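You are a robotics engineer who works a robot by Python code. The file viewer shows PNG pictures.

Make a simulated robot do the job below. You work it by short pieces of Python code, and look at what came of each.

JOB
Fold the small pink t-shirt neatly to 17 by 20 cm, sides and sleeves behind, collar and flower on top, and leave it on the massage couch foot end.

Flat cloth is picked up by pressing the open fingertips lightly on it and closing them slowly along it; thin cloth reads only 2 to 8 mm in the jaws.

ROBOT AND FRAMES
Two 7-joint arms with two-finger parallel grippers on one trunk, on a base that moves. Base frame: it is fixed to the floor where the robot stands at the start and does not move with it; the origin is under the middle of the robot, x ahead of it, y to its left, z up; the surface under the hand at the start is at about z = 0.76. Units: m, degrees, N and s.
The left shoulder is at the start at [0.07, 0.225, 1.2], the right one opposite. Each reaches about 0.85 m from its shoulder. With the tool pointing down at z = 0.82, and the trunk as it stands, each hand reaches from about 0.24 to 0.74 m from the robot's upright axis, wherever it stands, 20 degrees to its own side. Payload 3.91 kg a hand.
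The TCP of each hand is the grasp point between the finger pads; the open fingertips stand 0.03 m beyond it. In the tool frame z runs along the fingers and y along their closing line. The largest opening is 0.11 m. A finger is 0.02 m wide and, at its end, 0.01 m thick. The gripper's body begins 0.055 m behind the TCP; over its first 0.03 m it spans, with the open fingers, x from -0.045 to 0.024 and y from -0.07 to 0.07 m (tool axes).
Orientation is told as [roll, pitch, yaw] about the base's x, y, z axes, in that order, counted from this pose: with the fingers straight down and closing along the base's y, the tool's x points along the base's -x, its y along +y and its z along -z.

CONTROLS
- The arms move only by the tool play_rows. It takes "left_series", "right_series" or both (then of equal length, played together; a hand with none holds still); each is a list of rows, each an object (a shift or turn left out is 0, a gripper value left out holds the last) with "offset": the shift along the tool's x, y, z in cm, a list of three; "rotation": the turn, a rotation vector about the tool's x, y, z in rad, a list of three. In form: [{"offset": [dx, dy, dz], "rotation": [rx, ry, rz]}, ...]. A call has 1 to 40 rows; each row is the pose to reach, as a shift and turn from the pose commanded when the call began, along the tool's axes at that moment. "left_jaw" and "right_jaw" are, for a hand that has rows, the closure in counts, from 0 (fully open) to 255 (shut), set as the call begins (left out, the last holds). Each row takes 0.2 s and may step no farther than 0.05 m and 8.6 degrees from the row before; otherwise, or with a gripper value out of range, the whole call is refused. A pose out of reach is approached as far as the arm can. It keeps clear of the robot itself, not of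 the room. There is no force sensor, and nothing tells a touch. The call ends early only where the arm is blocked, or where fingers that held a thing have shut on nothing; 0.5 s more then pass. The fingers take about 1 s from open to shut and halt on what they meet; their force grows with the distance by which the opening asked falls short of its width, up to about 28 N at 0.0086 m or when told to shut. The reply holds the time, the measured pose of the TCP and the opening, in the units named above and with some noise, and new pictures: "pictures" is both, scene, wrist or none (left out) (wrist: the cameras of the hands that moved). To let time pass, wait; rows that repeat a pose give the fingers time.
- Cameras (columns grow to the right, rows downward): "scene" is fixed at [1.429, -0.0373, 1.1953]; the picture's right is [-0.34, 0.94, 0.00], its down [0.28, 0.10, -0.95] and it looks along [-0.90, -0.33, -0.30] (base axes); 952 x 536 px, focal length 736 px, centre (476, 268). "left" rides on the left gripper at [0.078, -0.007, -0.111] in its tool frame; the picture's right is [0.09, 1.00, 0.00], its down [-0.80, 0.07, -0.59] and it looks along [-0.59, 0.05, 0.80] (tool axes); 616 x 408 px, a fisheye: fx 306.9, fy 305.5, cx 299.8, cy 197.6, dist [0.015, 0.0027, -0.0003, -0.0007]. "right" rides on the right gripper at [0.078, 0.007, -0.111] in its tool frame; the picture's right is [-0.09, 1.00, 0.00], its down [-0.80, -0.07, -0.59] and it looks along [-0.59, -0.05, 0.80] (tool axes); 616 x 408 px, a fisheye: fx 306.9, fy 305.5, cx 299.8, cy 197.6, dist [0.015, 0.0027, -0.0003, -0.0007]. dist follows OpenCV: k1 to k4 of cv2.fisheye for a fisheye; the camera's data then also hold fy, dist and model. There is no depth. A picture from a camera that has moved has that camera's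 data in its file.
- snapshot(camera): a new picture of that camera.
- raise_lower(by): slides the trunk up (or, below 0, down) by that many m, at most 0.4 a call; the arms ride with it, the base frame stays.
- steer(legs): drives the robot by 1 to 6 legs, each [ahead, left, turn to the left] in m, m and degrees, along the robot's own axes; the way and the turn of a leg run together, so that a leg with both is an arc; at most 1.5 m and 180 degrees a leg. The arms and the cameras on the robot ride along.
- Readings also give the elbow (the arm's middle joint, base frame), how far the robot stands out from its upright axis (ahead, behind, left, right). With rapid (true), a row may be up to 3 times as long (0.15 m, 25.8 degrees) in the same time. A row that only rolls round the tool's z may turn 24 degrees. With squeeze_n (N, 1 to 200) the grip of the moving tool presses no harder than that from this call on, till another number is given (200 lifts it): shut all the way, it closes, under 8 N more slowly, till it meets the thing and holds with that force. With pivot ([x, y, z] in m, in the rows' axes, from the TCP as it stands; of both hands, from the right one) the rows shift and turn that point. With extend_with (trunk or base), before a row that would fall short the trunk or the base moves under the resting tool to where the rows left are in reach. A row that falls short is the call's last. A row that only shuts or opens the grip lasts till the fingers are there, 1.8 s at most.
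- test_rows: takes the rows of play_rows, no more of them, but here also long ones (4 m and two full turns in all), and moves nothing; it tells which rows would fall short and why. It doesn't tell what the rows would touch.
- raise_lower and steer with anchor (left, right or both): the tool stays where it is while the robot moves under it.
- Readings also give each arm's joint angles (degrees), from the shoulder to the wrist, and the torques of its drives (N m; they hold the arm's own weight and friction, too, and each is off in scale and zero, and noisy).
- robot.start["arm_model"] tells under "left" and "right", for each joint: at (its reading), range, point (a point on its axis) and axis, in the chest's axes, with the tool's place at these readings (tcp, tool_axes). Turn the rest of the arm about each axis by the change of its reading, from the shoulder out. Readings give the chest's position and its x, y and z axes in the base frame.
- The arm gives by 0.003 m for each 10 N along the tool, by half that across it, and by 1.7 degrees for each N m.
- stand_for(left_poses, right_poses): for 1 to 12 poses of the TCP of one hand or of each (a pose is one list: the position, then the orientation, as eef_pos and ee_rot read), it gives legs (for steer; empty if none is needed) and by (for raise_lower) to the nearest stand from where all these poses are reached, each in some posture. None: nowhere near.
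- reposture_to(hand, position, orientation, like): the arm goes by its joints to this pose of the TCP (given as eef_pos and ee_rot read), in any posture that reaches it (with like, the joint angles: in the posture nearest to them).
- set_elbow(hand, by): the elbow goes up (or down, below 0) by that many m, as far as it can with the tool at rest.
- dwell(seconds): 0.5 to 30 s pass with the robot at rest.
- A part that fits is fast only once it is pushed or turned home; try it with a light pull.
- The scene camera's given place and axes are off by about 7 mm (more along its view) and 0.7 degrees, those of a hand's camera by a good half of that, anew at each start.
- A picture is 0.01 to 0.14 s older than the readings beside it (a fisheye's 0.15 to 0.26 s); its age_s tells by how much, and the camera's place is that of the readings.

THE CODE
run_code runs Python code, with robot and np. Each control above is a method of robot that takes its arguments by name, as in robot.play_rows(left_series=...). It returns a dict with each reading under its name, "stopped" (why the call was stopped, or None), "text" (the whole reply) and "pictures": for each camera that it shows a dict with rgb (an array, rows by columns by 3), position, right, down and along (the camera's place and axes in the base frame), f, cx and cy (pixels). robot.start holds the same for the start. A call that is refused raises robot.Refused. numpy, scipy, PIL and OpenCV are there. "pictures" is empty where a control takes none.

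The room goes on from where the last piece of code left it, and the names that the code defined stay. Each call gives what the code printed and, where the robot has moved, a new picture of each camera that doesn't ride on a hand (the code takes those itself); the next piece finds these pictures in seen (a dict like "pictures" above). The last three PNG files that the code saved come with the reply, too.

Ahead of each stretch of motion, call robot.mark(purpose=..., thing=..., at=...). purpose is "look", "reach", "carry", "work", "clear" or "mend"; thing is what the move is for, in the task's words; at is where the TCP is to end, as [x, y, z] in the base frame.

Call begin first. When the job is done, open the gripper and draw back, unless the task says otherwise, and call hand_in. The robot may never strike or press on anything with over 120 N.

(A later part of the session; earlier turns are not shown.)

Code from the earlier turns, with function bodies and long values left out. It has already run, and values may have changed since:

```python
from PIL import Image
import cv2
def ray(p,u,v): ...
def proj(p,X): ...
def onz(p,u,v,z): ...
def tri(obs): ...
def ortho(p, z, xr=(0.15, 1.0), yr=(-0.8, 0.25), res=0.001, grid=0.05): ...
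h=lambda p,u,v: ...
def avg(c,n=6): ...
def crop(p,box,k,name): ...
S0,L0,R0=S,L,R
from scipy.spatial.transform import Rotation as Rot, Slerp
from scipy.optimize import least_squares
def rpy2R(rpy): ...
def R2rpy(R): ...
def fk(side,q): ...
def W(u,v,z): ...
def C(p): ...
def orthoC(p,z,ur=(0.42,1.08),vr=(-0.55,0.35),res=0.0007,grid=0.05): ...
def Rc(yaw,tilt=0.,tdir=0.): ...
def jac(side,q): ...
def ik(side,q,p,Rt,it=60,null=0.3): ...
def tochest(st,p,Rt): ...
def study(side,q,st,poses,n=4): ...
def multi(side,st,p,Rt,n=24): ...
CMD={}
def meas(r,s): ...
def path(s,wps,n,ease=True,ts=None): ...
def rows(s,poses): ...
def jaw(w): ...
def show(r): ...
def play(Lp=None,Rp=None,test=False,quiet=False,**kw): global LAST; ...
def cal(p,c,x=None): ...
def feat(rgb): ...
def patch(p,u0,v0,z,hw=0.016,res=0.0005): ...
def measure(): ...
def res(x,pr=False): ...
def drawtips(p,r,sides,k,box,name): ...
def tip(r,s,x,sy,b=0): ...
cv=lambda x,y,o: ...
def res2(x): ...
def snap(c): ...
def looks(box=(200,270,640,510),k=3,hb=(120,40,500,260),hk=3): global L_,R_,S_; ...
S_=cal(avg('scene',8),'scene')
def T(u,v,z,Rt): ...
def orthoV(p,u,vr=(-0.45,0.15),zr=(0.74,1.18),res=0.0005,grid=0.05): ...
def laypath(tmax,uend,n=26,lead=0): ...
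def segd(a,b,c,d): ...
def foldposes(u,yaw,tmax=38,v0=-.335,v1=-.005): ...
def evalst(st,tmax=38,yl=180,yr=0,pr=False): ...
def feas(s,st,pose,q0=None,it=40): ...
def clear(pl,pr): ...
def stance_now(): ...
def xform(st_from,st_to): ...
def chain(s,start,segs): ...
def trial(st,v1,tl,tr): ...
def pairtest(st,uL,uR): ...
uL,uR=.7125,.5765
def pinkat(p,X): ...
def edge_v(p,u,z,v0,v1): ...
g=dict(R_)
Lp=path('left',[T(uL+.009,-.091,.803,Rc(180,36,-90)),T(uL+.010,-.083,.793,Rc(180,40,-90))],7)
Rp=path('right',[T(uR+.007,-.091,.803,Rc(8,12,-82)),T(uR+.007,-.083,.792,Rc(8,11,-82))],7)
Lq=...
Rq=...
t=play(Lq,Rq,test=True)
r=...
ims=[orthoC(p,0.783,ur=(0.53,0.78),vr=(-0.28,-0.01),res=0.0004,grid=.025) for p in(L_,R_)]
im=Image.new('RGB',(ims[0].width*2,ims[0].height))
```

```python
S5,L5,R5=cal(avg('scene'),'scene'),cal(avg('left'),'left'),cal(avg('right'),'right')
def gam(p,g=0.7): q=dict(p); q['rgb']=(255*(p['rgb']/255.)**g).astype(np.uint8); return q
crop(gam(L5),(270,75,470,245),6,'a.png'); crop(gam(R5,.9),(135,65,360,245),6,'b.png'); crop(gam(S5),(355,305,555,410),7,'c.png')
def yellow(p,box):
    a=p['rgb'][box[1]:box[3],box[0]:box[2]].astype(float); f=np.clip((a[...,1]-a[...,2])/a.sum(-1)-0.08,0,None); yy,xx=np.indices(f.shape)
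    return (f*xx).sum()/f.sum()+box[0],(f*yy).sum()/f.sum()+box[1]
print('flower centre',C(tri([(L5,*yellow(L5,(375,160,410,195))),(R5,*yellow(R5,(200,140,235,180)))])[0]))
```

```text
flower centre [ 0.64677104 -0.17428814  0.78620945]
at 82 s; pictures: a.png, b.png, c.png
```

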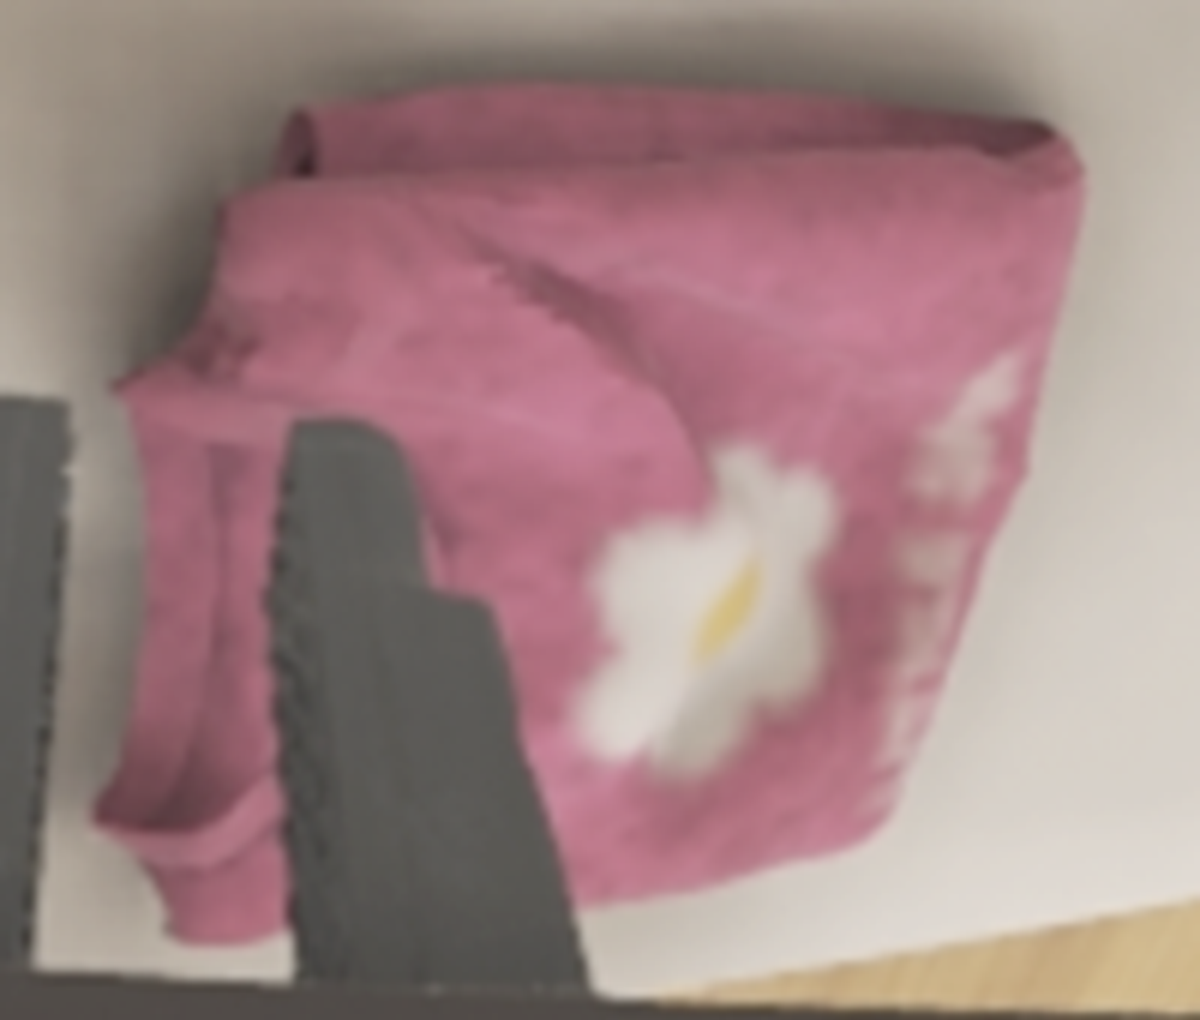

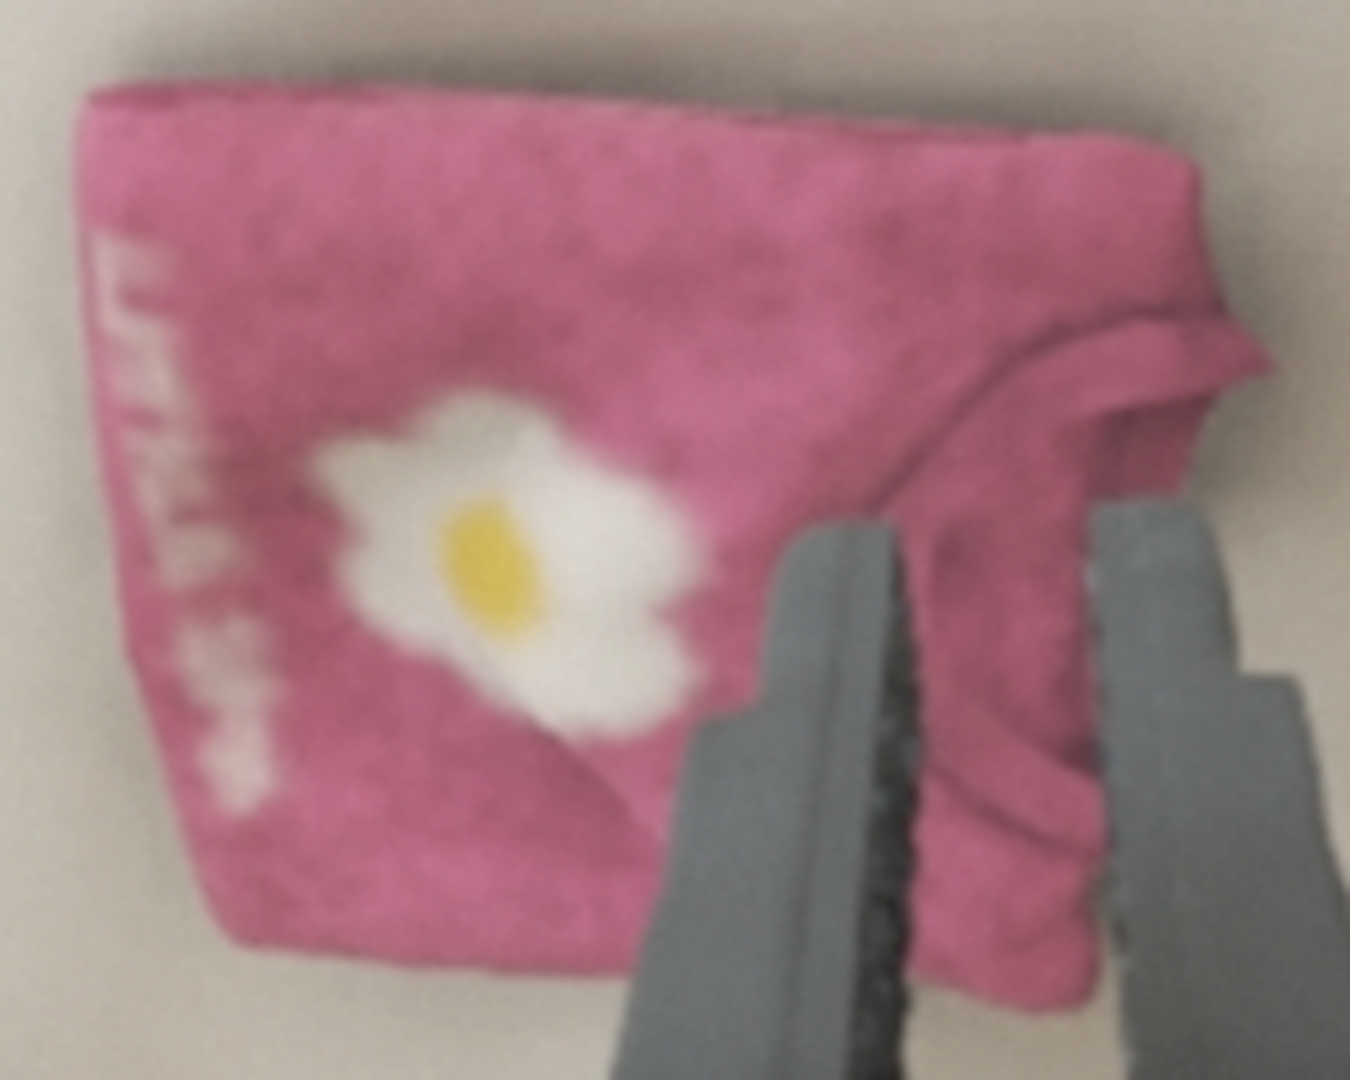

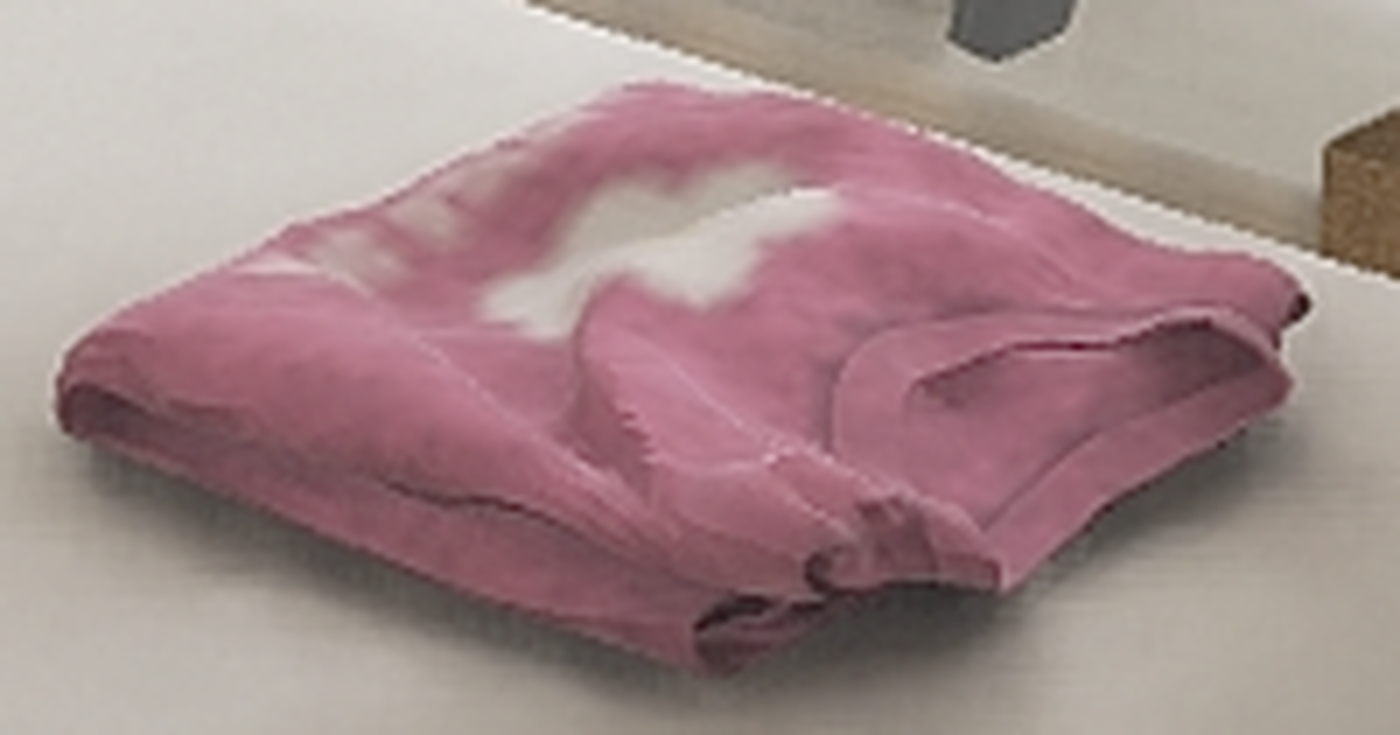

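```python
l=lambda x,y:(L5,270+x/6-.5,75+y/6-.5); rr_=lambda x,y:(R5,135+x/6-.5,65+y/6-.5); s_=lambda x,y:(S5,355+x/7-.5,305+y/7-.5)
pts={'collar near':[l(93,822),rr_(1275,370),s_(1294,385)],'collar far':[l(108,388),s_(1003,594)],
'shoulder near':[l(168,938),rr_(1198,165),s_(1310,303)],'shoulder far':[l(222,205),rr_(1093,990),s_(810,575)],
'hem far':[l(297,108),s_(715,675)],'fold far':[l(1083,170),rr_(225,935),s_(60,385)],
'petal near-collar':[l(600,745),rr_(690,530),s_(842,205)],'petal far-collar':[l(600,570),rr_(690,690),s_(715,303)],
'petal fold-near':[l(795,700),rr_(318,455),s_(600,190)],'petal near':[l(690,775),rr_(480,392),s_(765,168)],'text end':[l(1015,360),rr_(240,810),s_(240,268)]}
for k,o in pts.items():
    X,e=tri(o); print(k,np.round(C(X),4),np.round(np.abs(e).max(),1))
# visual hull height from the scene silhouette
ims=[]
for z in(.78,.79,.80):
    a=np.array(orthoC(L5,z,ur=(0.54,0.77),vr=(-0.27,-0.03),res=0.0005,grid=0)).astype(float); b=np.array(orthoC(R5,z,ur=(0.54,0.77),vr=(-0.27,-0.03),res=0.0005,grid=0)).astype(float); c=np.array(orthoC(S5,z,ur=(0.54,0.77),vr=(-0.27,-0.03),res=0.0005,grid=0)).astype(float)
    ims.append(np.stack([x[...,1]/np.percentile(x[150:330,150:400,1],98)*230 for x in(a,b,c)],-1).clip(0,255))
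Image.fromarray(np.hstack(ims).astype(np.uint8)).save('a.png')
```

```text
collar near [ 0.6006 -0.0499  0.7782] 0.8
collar far [ 0.6917 -0.0477  0.7704] 0.6
shoulder near [ 0.5683 -0.0682  0.7794] 1.1
shoulder far [ 0.7302 -0.0604  0.7843] 0.9
hem far [ 0.7393 -0.0767  0.7634] 0.7
fold far [ 0.7454 -0.2391  0.7748] 2.3
petal near-collar [ 0.6285 -0.1403  0.8009] 1.5
petal far-collar [ 0.6639 -0.1395  0.7915] 1.8
petal fold-near [ 0.6267 -0.2021  0.7863] 3.4
petal near [ 0.6114 -0.1735  0.793 ] 1.3
text end [ 0.7056 -0.2279  0.7858] 1.9
at 82 s; pictures: a.png
```

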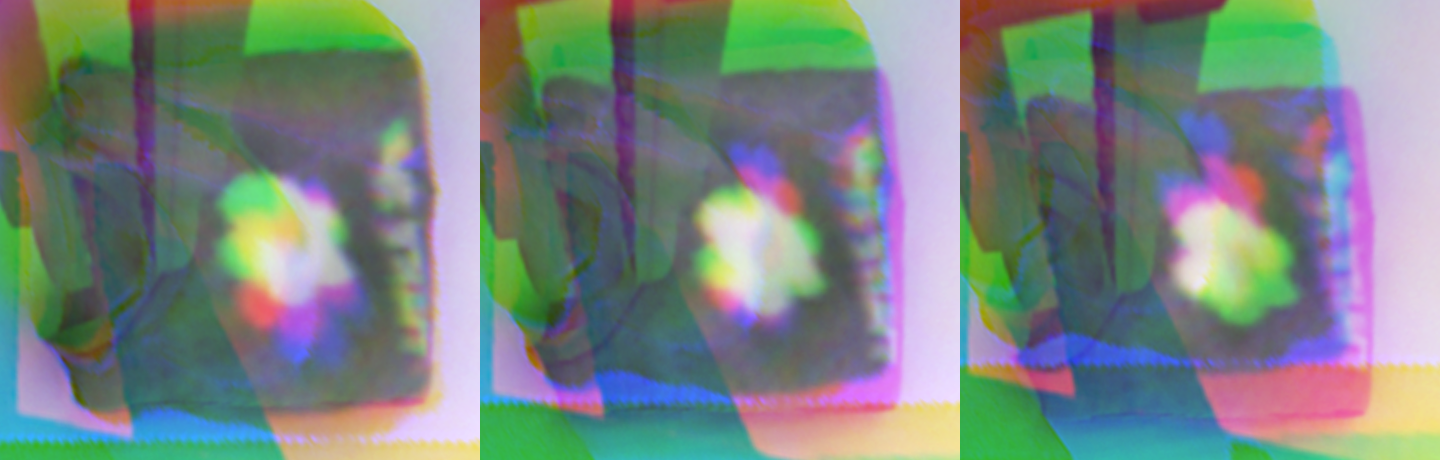

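```python
pat=T(.648,-.147,.776,Rc(85))
Rp=path('right',[T(.625,-.14,.865,Rc(62)),T(.648,-.147,.815,Rc(85)),pat],15,ts=[0,.38,.68,1])
Lp=path('left',[T(.76,.075,.98,Rc(180,20,-90))],9); Lp+= [Lp[-1]]*6
t=play(Lp,Rp,test=True); assert 'every row' in t['text']
robot.mark(purpose='work',thing='folded t-shirt',at=[float(x) for x in pat[0]])
r=play(Lp,Rp,right_jaw=jaw(.038),left_jaw=0)
looks(box=(340,290,560,420),k=6,hb=(100,0,520,260),hk=2)
```

```text
left hand would fall short: row 6, 7, 8, 9, 10, 11, 12, 13, 14, 15 (row 6: joint 3, 5 at its end (1 is at the shoulder); short by 0.009 m and 0.0 degrees; another posture of the arm reaches the last pose; with extend_with the robot looks for a place from which the rows are in reach)
Traceback (most recent call last):
  File "code47", line 5, in <module>
    t=play(Lp,Rp,test=True); assert 'every row' in t['text']
                                    ^^^^^^^^^^^^^^^^^^^^^^^^
AssertionError
at 82 s; pictures: scene
```

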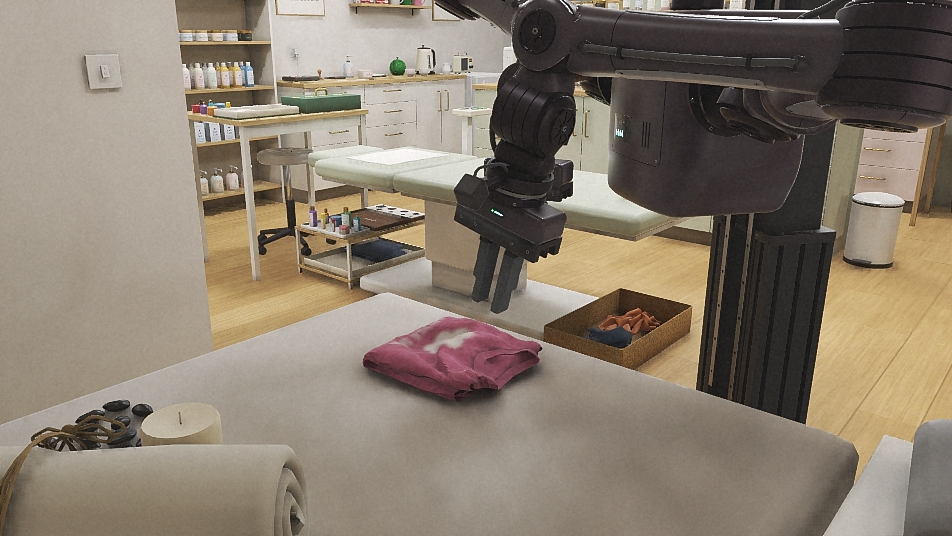

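```python
ok=False
for tgt in[T(.79,.05,.94,Rc(180,12,-90)),T(.80,.02,.93,Rc(180,14,-90)),T(.79,0,.92,Rc(180,14,-90))]:
    Lp=path('left',[tgt],7); Lp+=[Lp[-1]]*8
    t=play(Lp,Rp,test=True)
    if 'every row' in t['text']: ok=True; break
assert ok
robot.mark(purpose='work',thing='folded t-shirt',at=[float(x) for x in pat[0]])
r=play(Lp,Rp,right_jaw=jaw(.038),left_jaw=0)
looks(box=(340,290,560,420),k=6,hb=(100,0,520,260),hk=2)
```

```text
every row is in reach
Traceback (most recent call last):
  File "code48", line 9, in <module>
    r=play(Lp,Rp,right_jaw=jaw(.038),left_jaw=0)
  File "code9", line 33, in play
    r=robot.play_rows(**a,**kw); LAST=r
Refused: row 3 steps farther than a row can; nothing moved
at 82 s; pictures: scene
```

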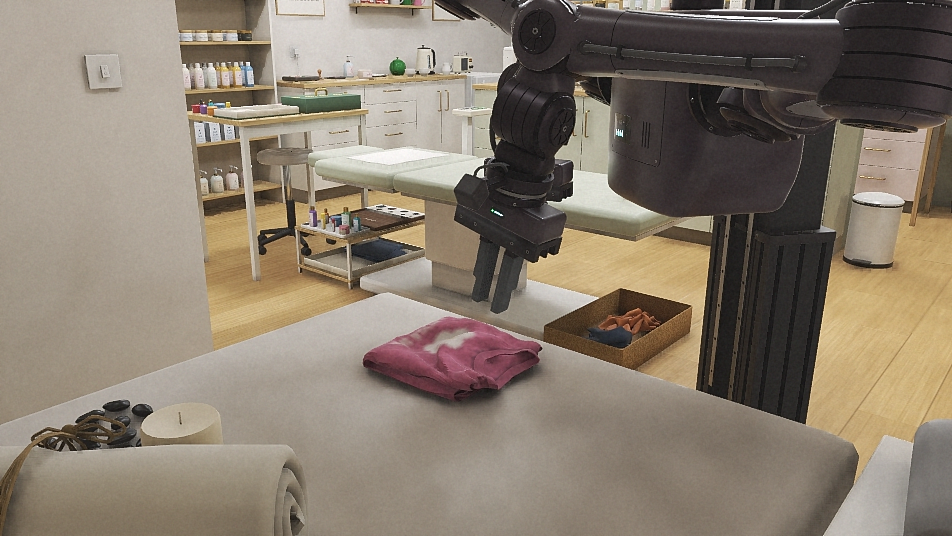

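```python
Rp=path('right',[T(.622,-.138,.868,Rc(55)),T(.648,-.147,.815,Rc(85)),pat],18,ts=[0,.40,.72,1])
Lp=path('left',[tgt],8); Lp+=[Lp[-1]]*10
pp=[CMD['right']]+Rp; print(max(np.degrees(Rot.from_matrix(a[1].T@b[1]).magnitude()) for a,b in zip(pp,pp[1:])))
t=play(Lp,Rp,test=True); assert 'every row' in t['text']
r=play(Lp,Rp,right_jaw=jaw(.038),left_jaw=0)
looks(box=(340,290,560,420),k=6,hb=(100,0,520,260),hk=2)
```

```text
8.394771291597324
every row is in reach
t 86.0 stopped None
left uvz [0.7906 0.0574 0.9682] d_cmd mm [ 0.6  1.2 -1.1] rot err [-0.3  0.   0.3] w 0.1098 
   q [148.1, 79.5, -134.8, 121.3, -84.0, 17.2, -13.1] tau [9.23, -9.04, 6.86, -2.21, 0.3, 0.08, 0.0]
right uvz [ 0.6491 -0.1458  0.8061] d_cmd mm [1.1 1.2 0.1] rot err [-0.2 -0.   0. ] w 0.0377 
   q [108.9, -9.3, -123.5, 90.7, -53.2, 17.9, 69.2] tau [15.49, 2.53, 5.78, -2.32, 0.03, -0.04, 0.06]
["left joints allow a turn about the tool's z of: [160.0, -180.0]", "right joints allow a turn about the tool's z of: [120.0, -80.0]"]
at 86 s; pictures: scene, a.png, b.png
```

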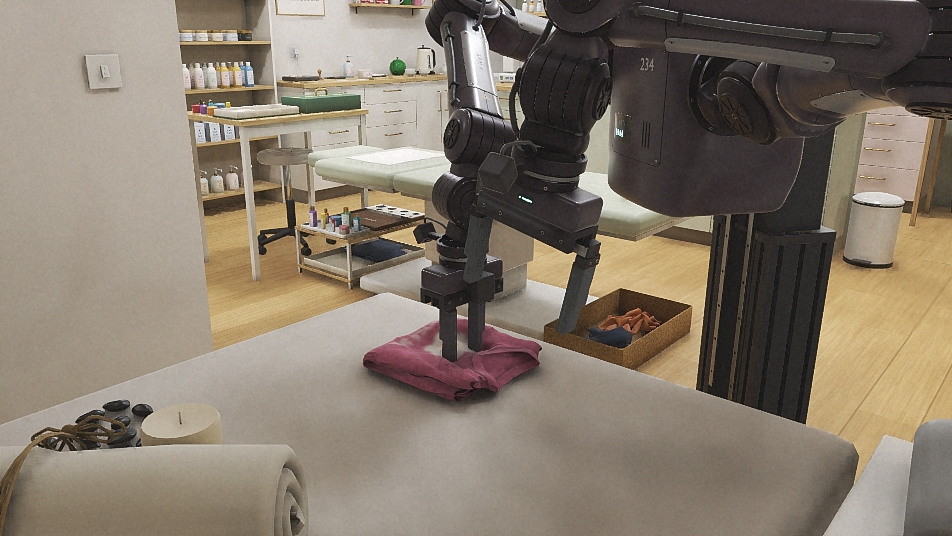

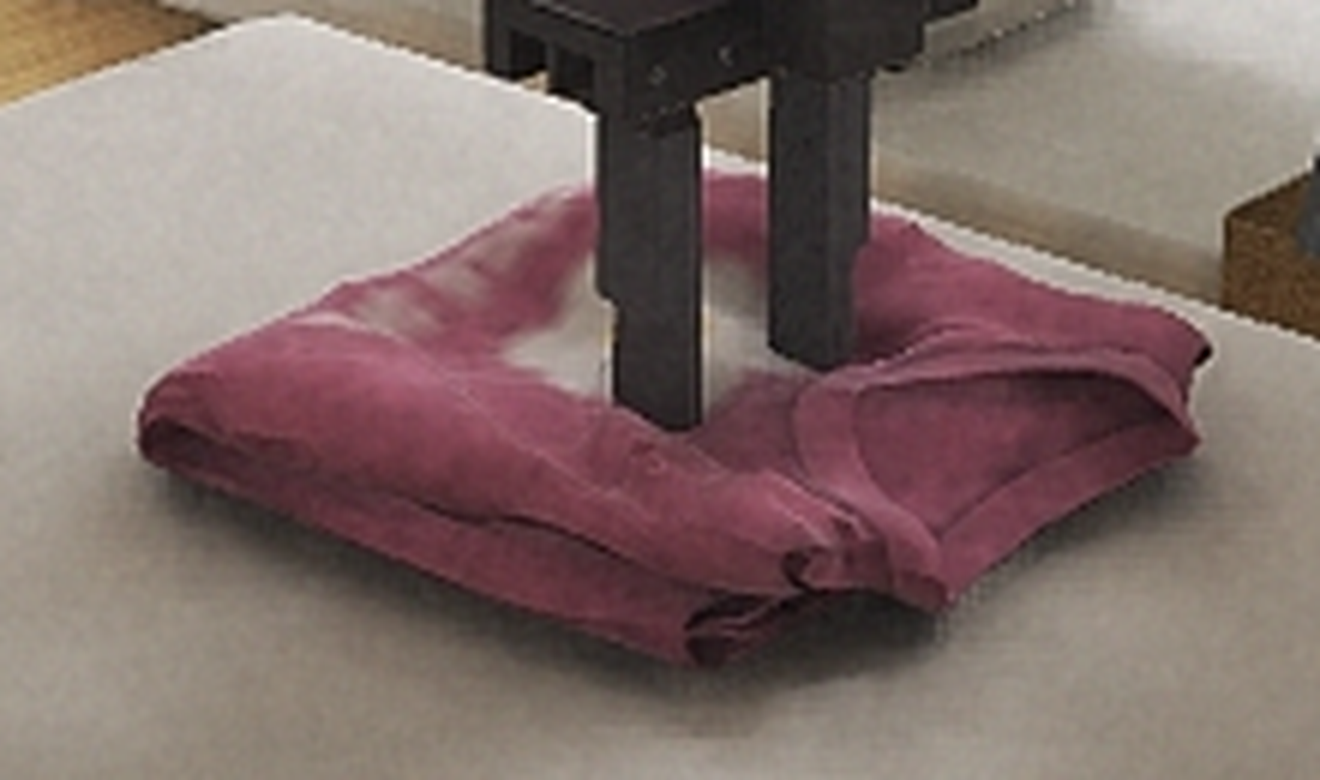

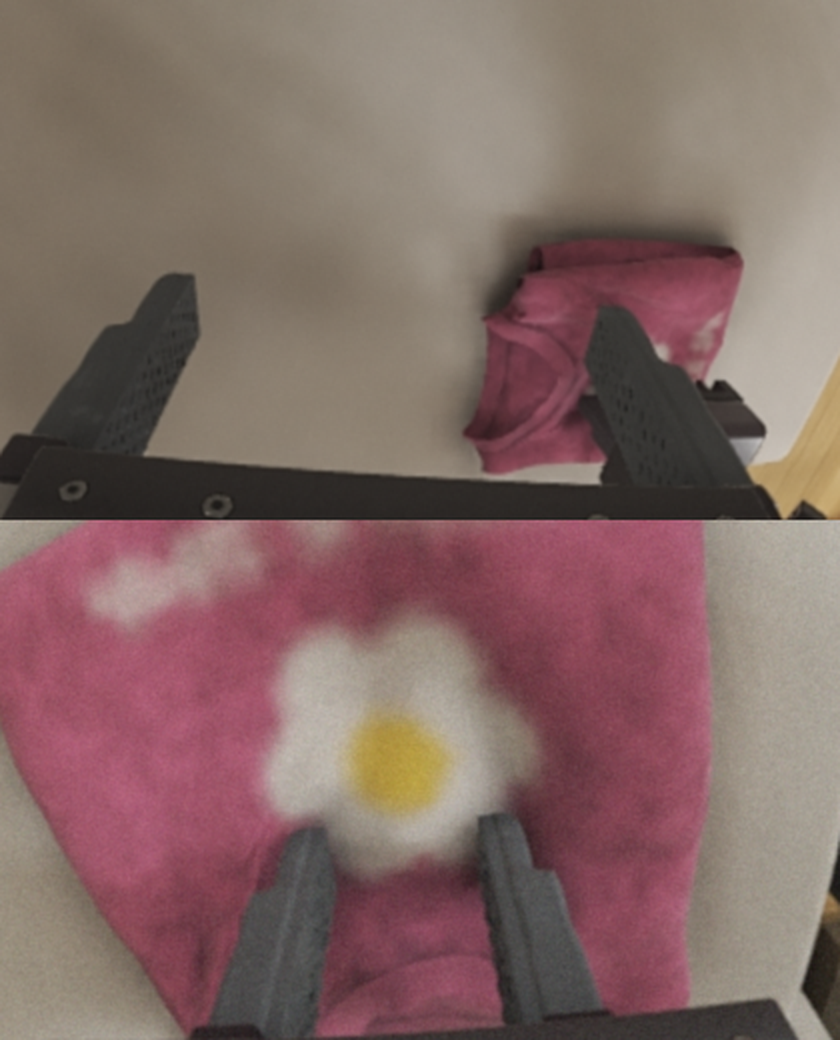

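```python
Rp=path('right',[T(.648,-.147,.815,Rc(85)),T(.642,-.165,.90,Rc(85))],8)
t=play(None,Rp,test=True); assert 'every row' in t['text']
robot.mark(purpose='clear',thing='folded t-shirt',at=[float(x) for x in Rp[-1][0]])
r=play(None,Rp)
looks(box=(340,290,560,420),k=6,hb=(100,0,520,260),hk=2)
orthoC(R_,0.783,ur=(0.53,0.78),vr=(-0.28,-0.01),res=0.0003,grid=.025).save('c.png')
```

```text
every row is in reach
t 88.1 stopped None
left uvz [0.7905 0.0573 0.9683] d_cmd mm [ 0.5  1.  -1. ] rot err [-0.3  0.   0.3] w 0.1098 
   q [148.2, 79.4, -134.8, 121.2, -84.1, 17.3, -13.2] tau [9.94, -8.26, 6.96, -1.69, 0.32, 0.17, -0.01]
right uvz [ 0.643  -0.1636  0.9306] d_cmd mm [1.  1.4 0.6] rot err [-0.2 -0.   0. ] w 0.0381 
   q [123.2, -1.0, -114.4, 97.2, -61.1, 29.6, 67.5] tau [14.87, 3.98, 6.1, -4.46, -0.09, 0.03, -0.01]
["right joints allow a turn about the tool's z of: [110.0, -150.0]"]
at 88 s; pictures: scene, a.png, b.png, c.png
```

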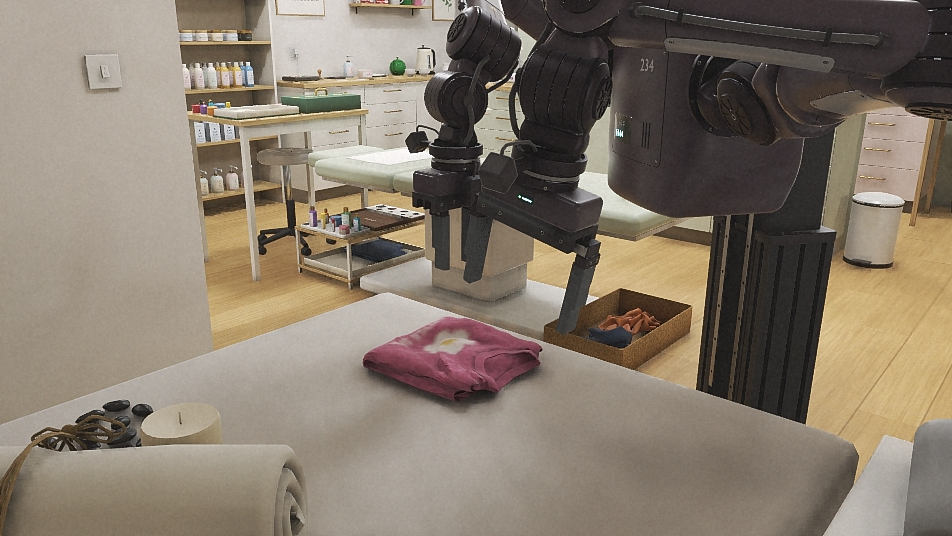

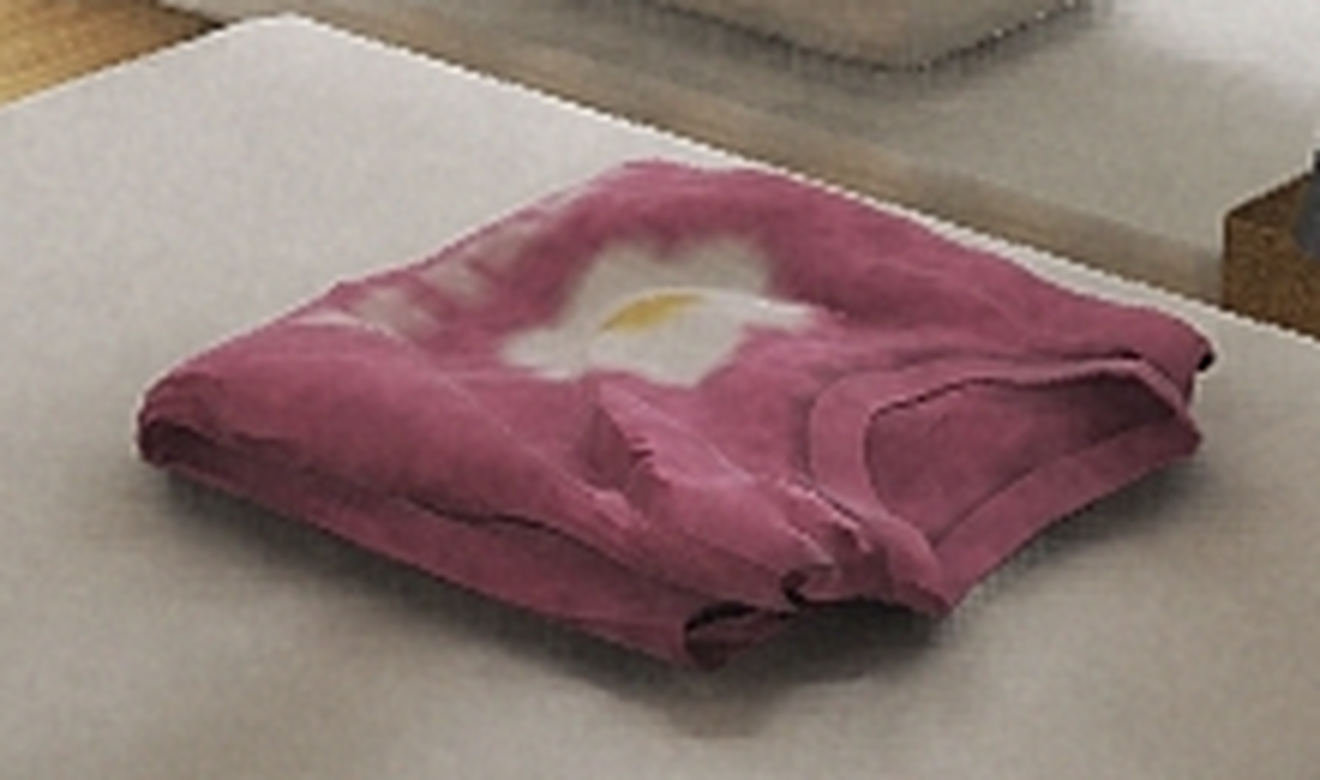

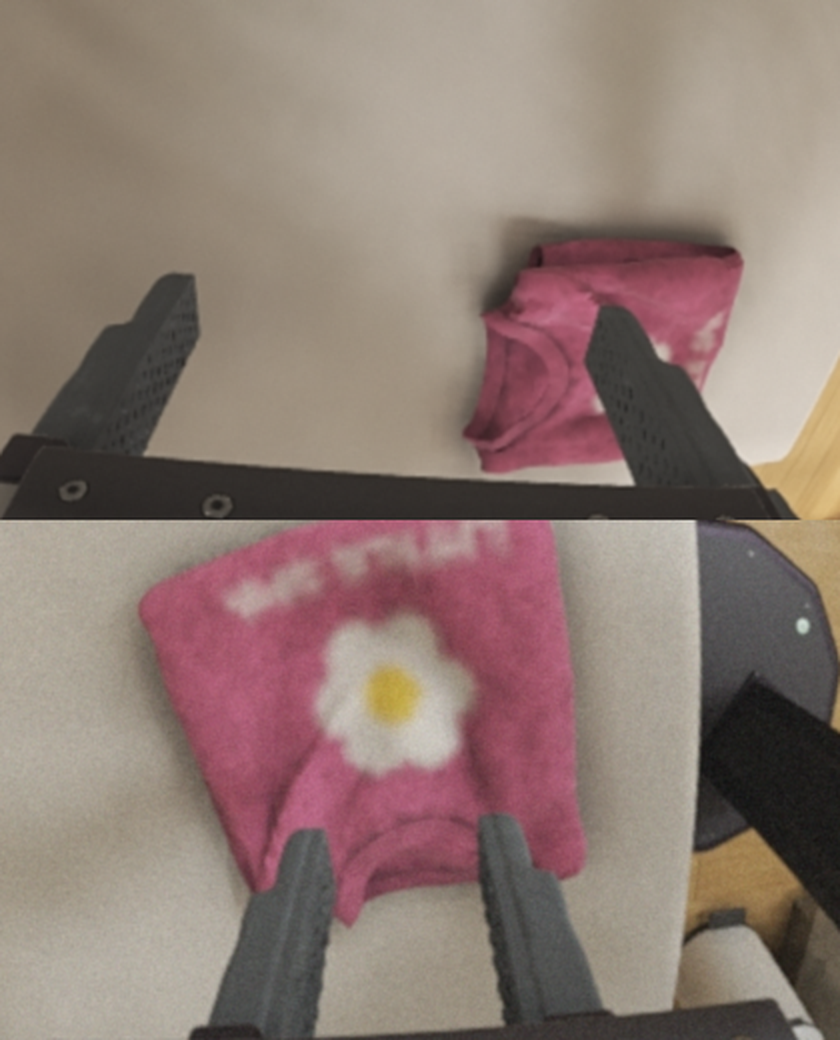

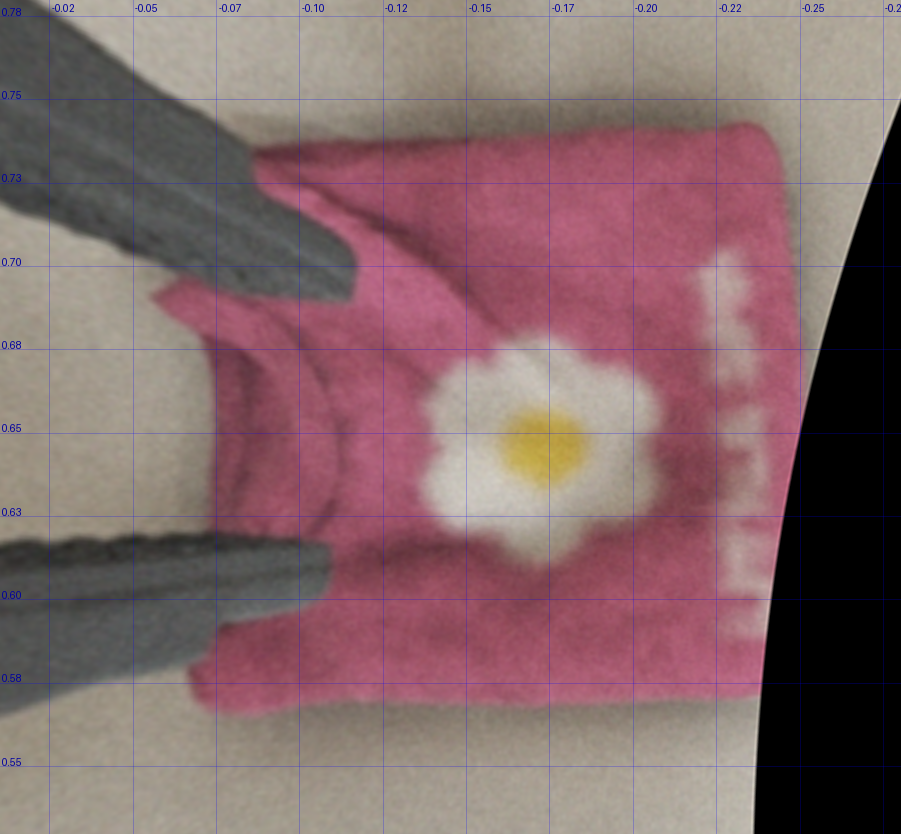

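```python
Rp=path('right',[T(.575,-.24,.985,Rc(85))],7)
t=play(None,Rp,test=True); assert 'every row' in t['text']
robot.mark(purpose='clear',thing='folded t-shirt',at=[float(x) for x in Rp[-1][0]])
r=play(None,Rp,right_jaw=0)
S6,L6,R6=snap('scene'),snap('left'),snap('right')
ims=[orthoC(p,0.777,ur=(0.53,0.78),vr=(-0.28,-0.01),res=0.0004,grid=.025) for p in(R6,L6)]
im=Image.new('RGB',(ims[0].width*2,ims[0].height)); im.paste(ims[0],(0,0)); im.paste(ims[1],(ims[0].width,0)); im.save('a.png')
d=np.abs(cv2.GaussianBlur(S6['rgb'].astype(np.float32),(0,0),1)-cv2.GaussianBlur(S0['rgb'].astype(np.float32),(0,0),1)).mean(-1)
print('props region change: mean %.1f max %.1f'%(d[395:536,0:200].mean(),d[395:536,0:200].max()))
Image.fromarray(R6['rgb']).resize((1232,816),Image.LANCZOS).save('b.png')
```

```text
every row is in reach
t 90.0 stopped None
left uvz [0.7905 0.0573 0.9683] d_cmd mm [ 0.5  1.  -1. ] rot err [-0.3  0.1  0.3] w 0.1098 
   q [148.1, 79.5, -134.9, 121.1, -83.9, 17.2, -13.3] tau [8.97, -9.13, 6.33, -2.39, 0.31, 0.07, -0.03]
right uvz [ 0.5761 -0.2388  1.0153] d_cmd mm [1.1 1.2 0.3] rot err [-0.1 -0.   0. ] w 0.1102 
   q [135.4, 18.5, -113.0, 111.3, -67.3, 36.9, 60.3] tau [13.86, 1.39, 5.51, -5.16, -0.14, 0.08, -0.03]
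["right joints allow a turn about the tool's z of: [110.0, -250.0]"]
props region change: mean 1.3 max 9.4
at 90 s; pictures: scene, a.png, b.png
```

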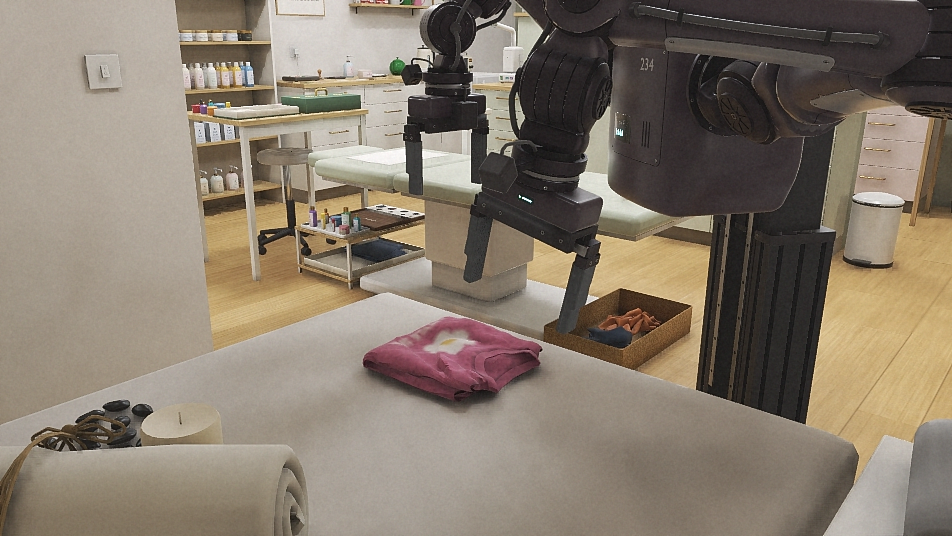

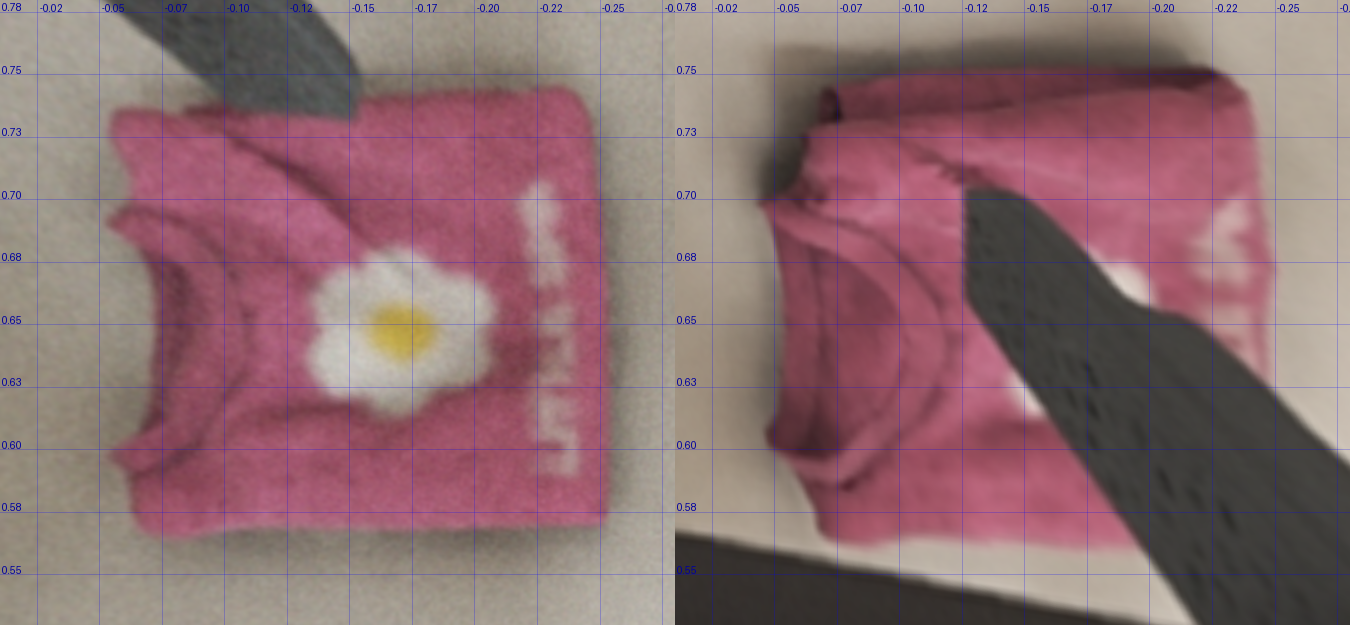

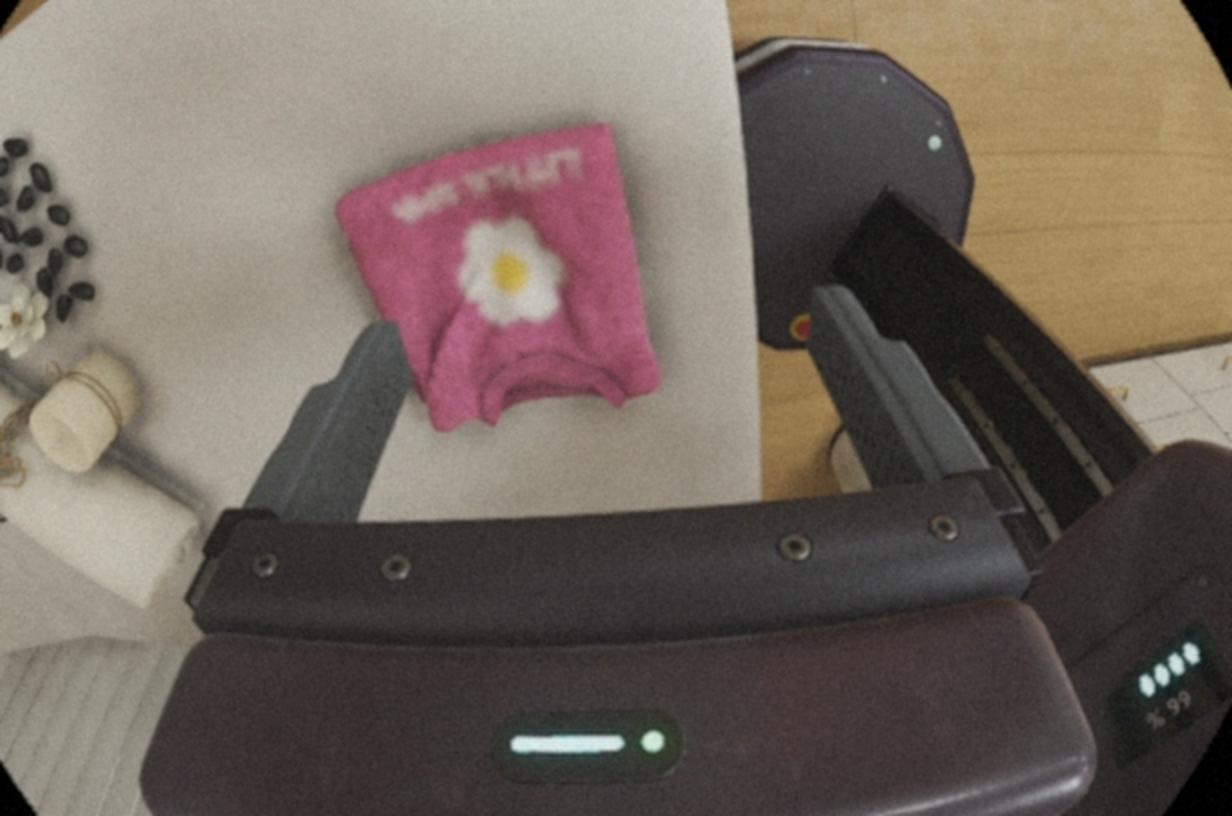

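Request:
hand_in()

```text
Handed in.
```

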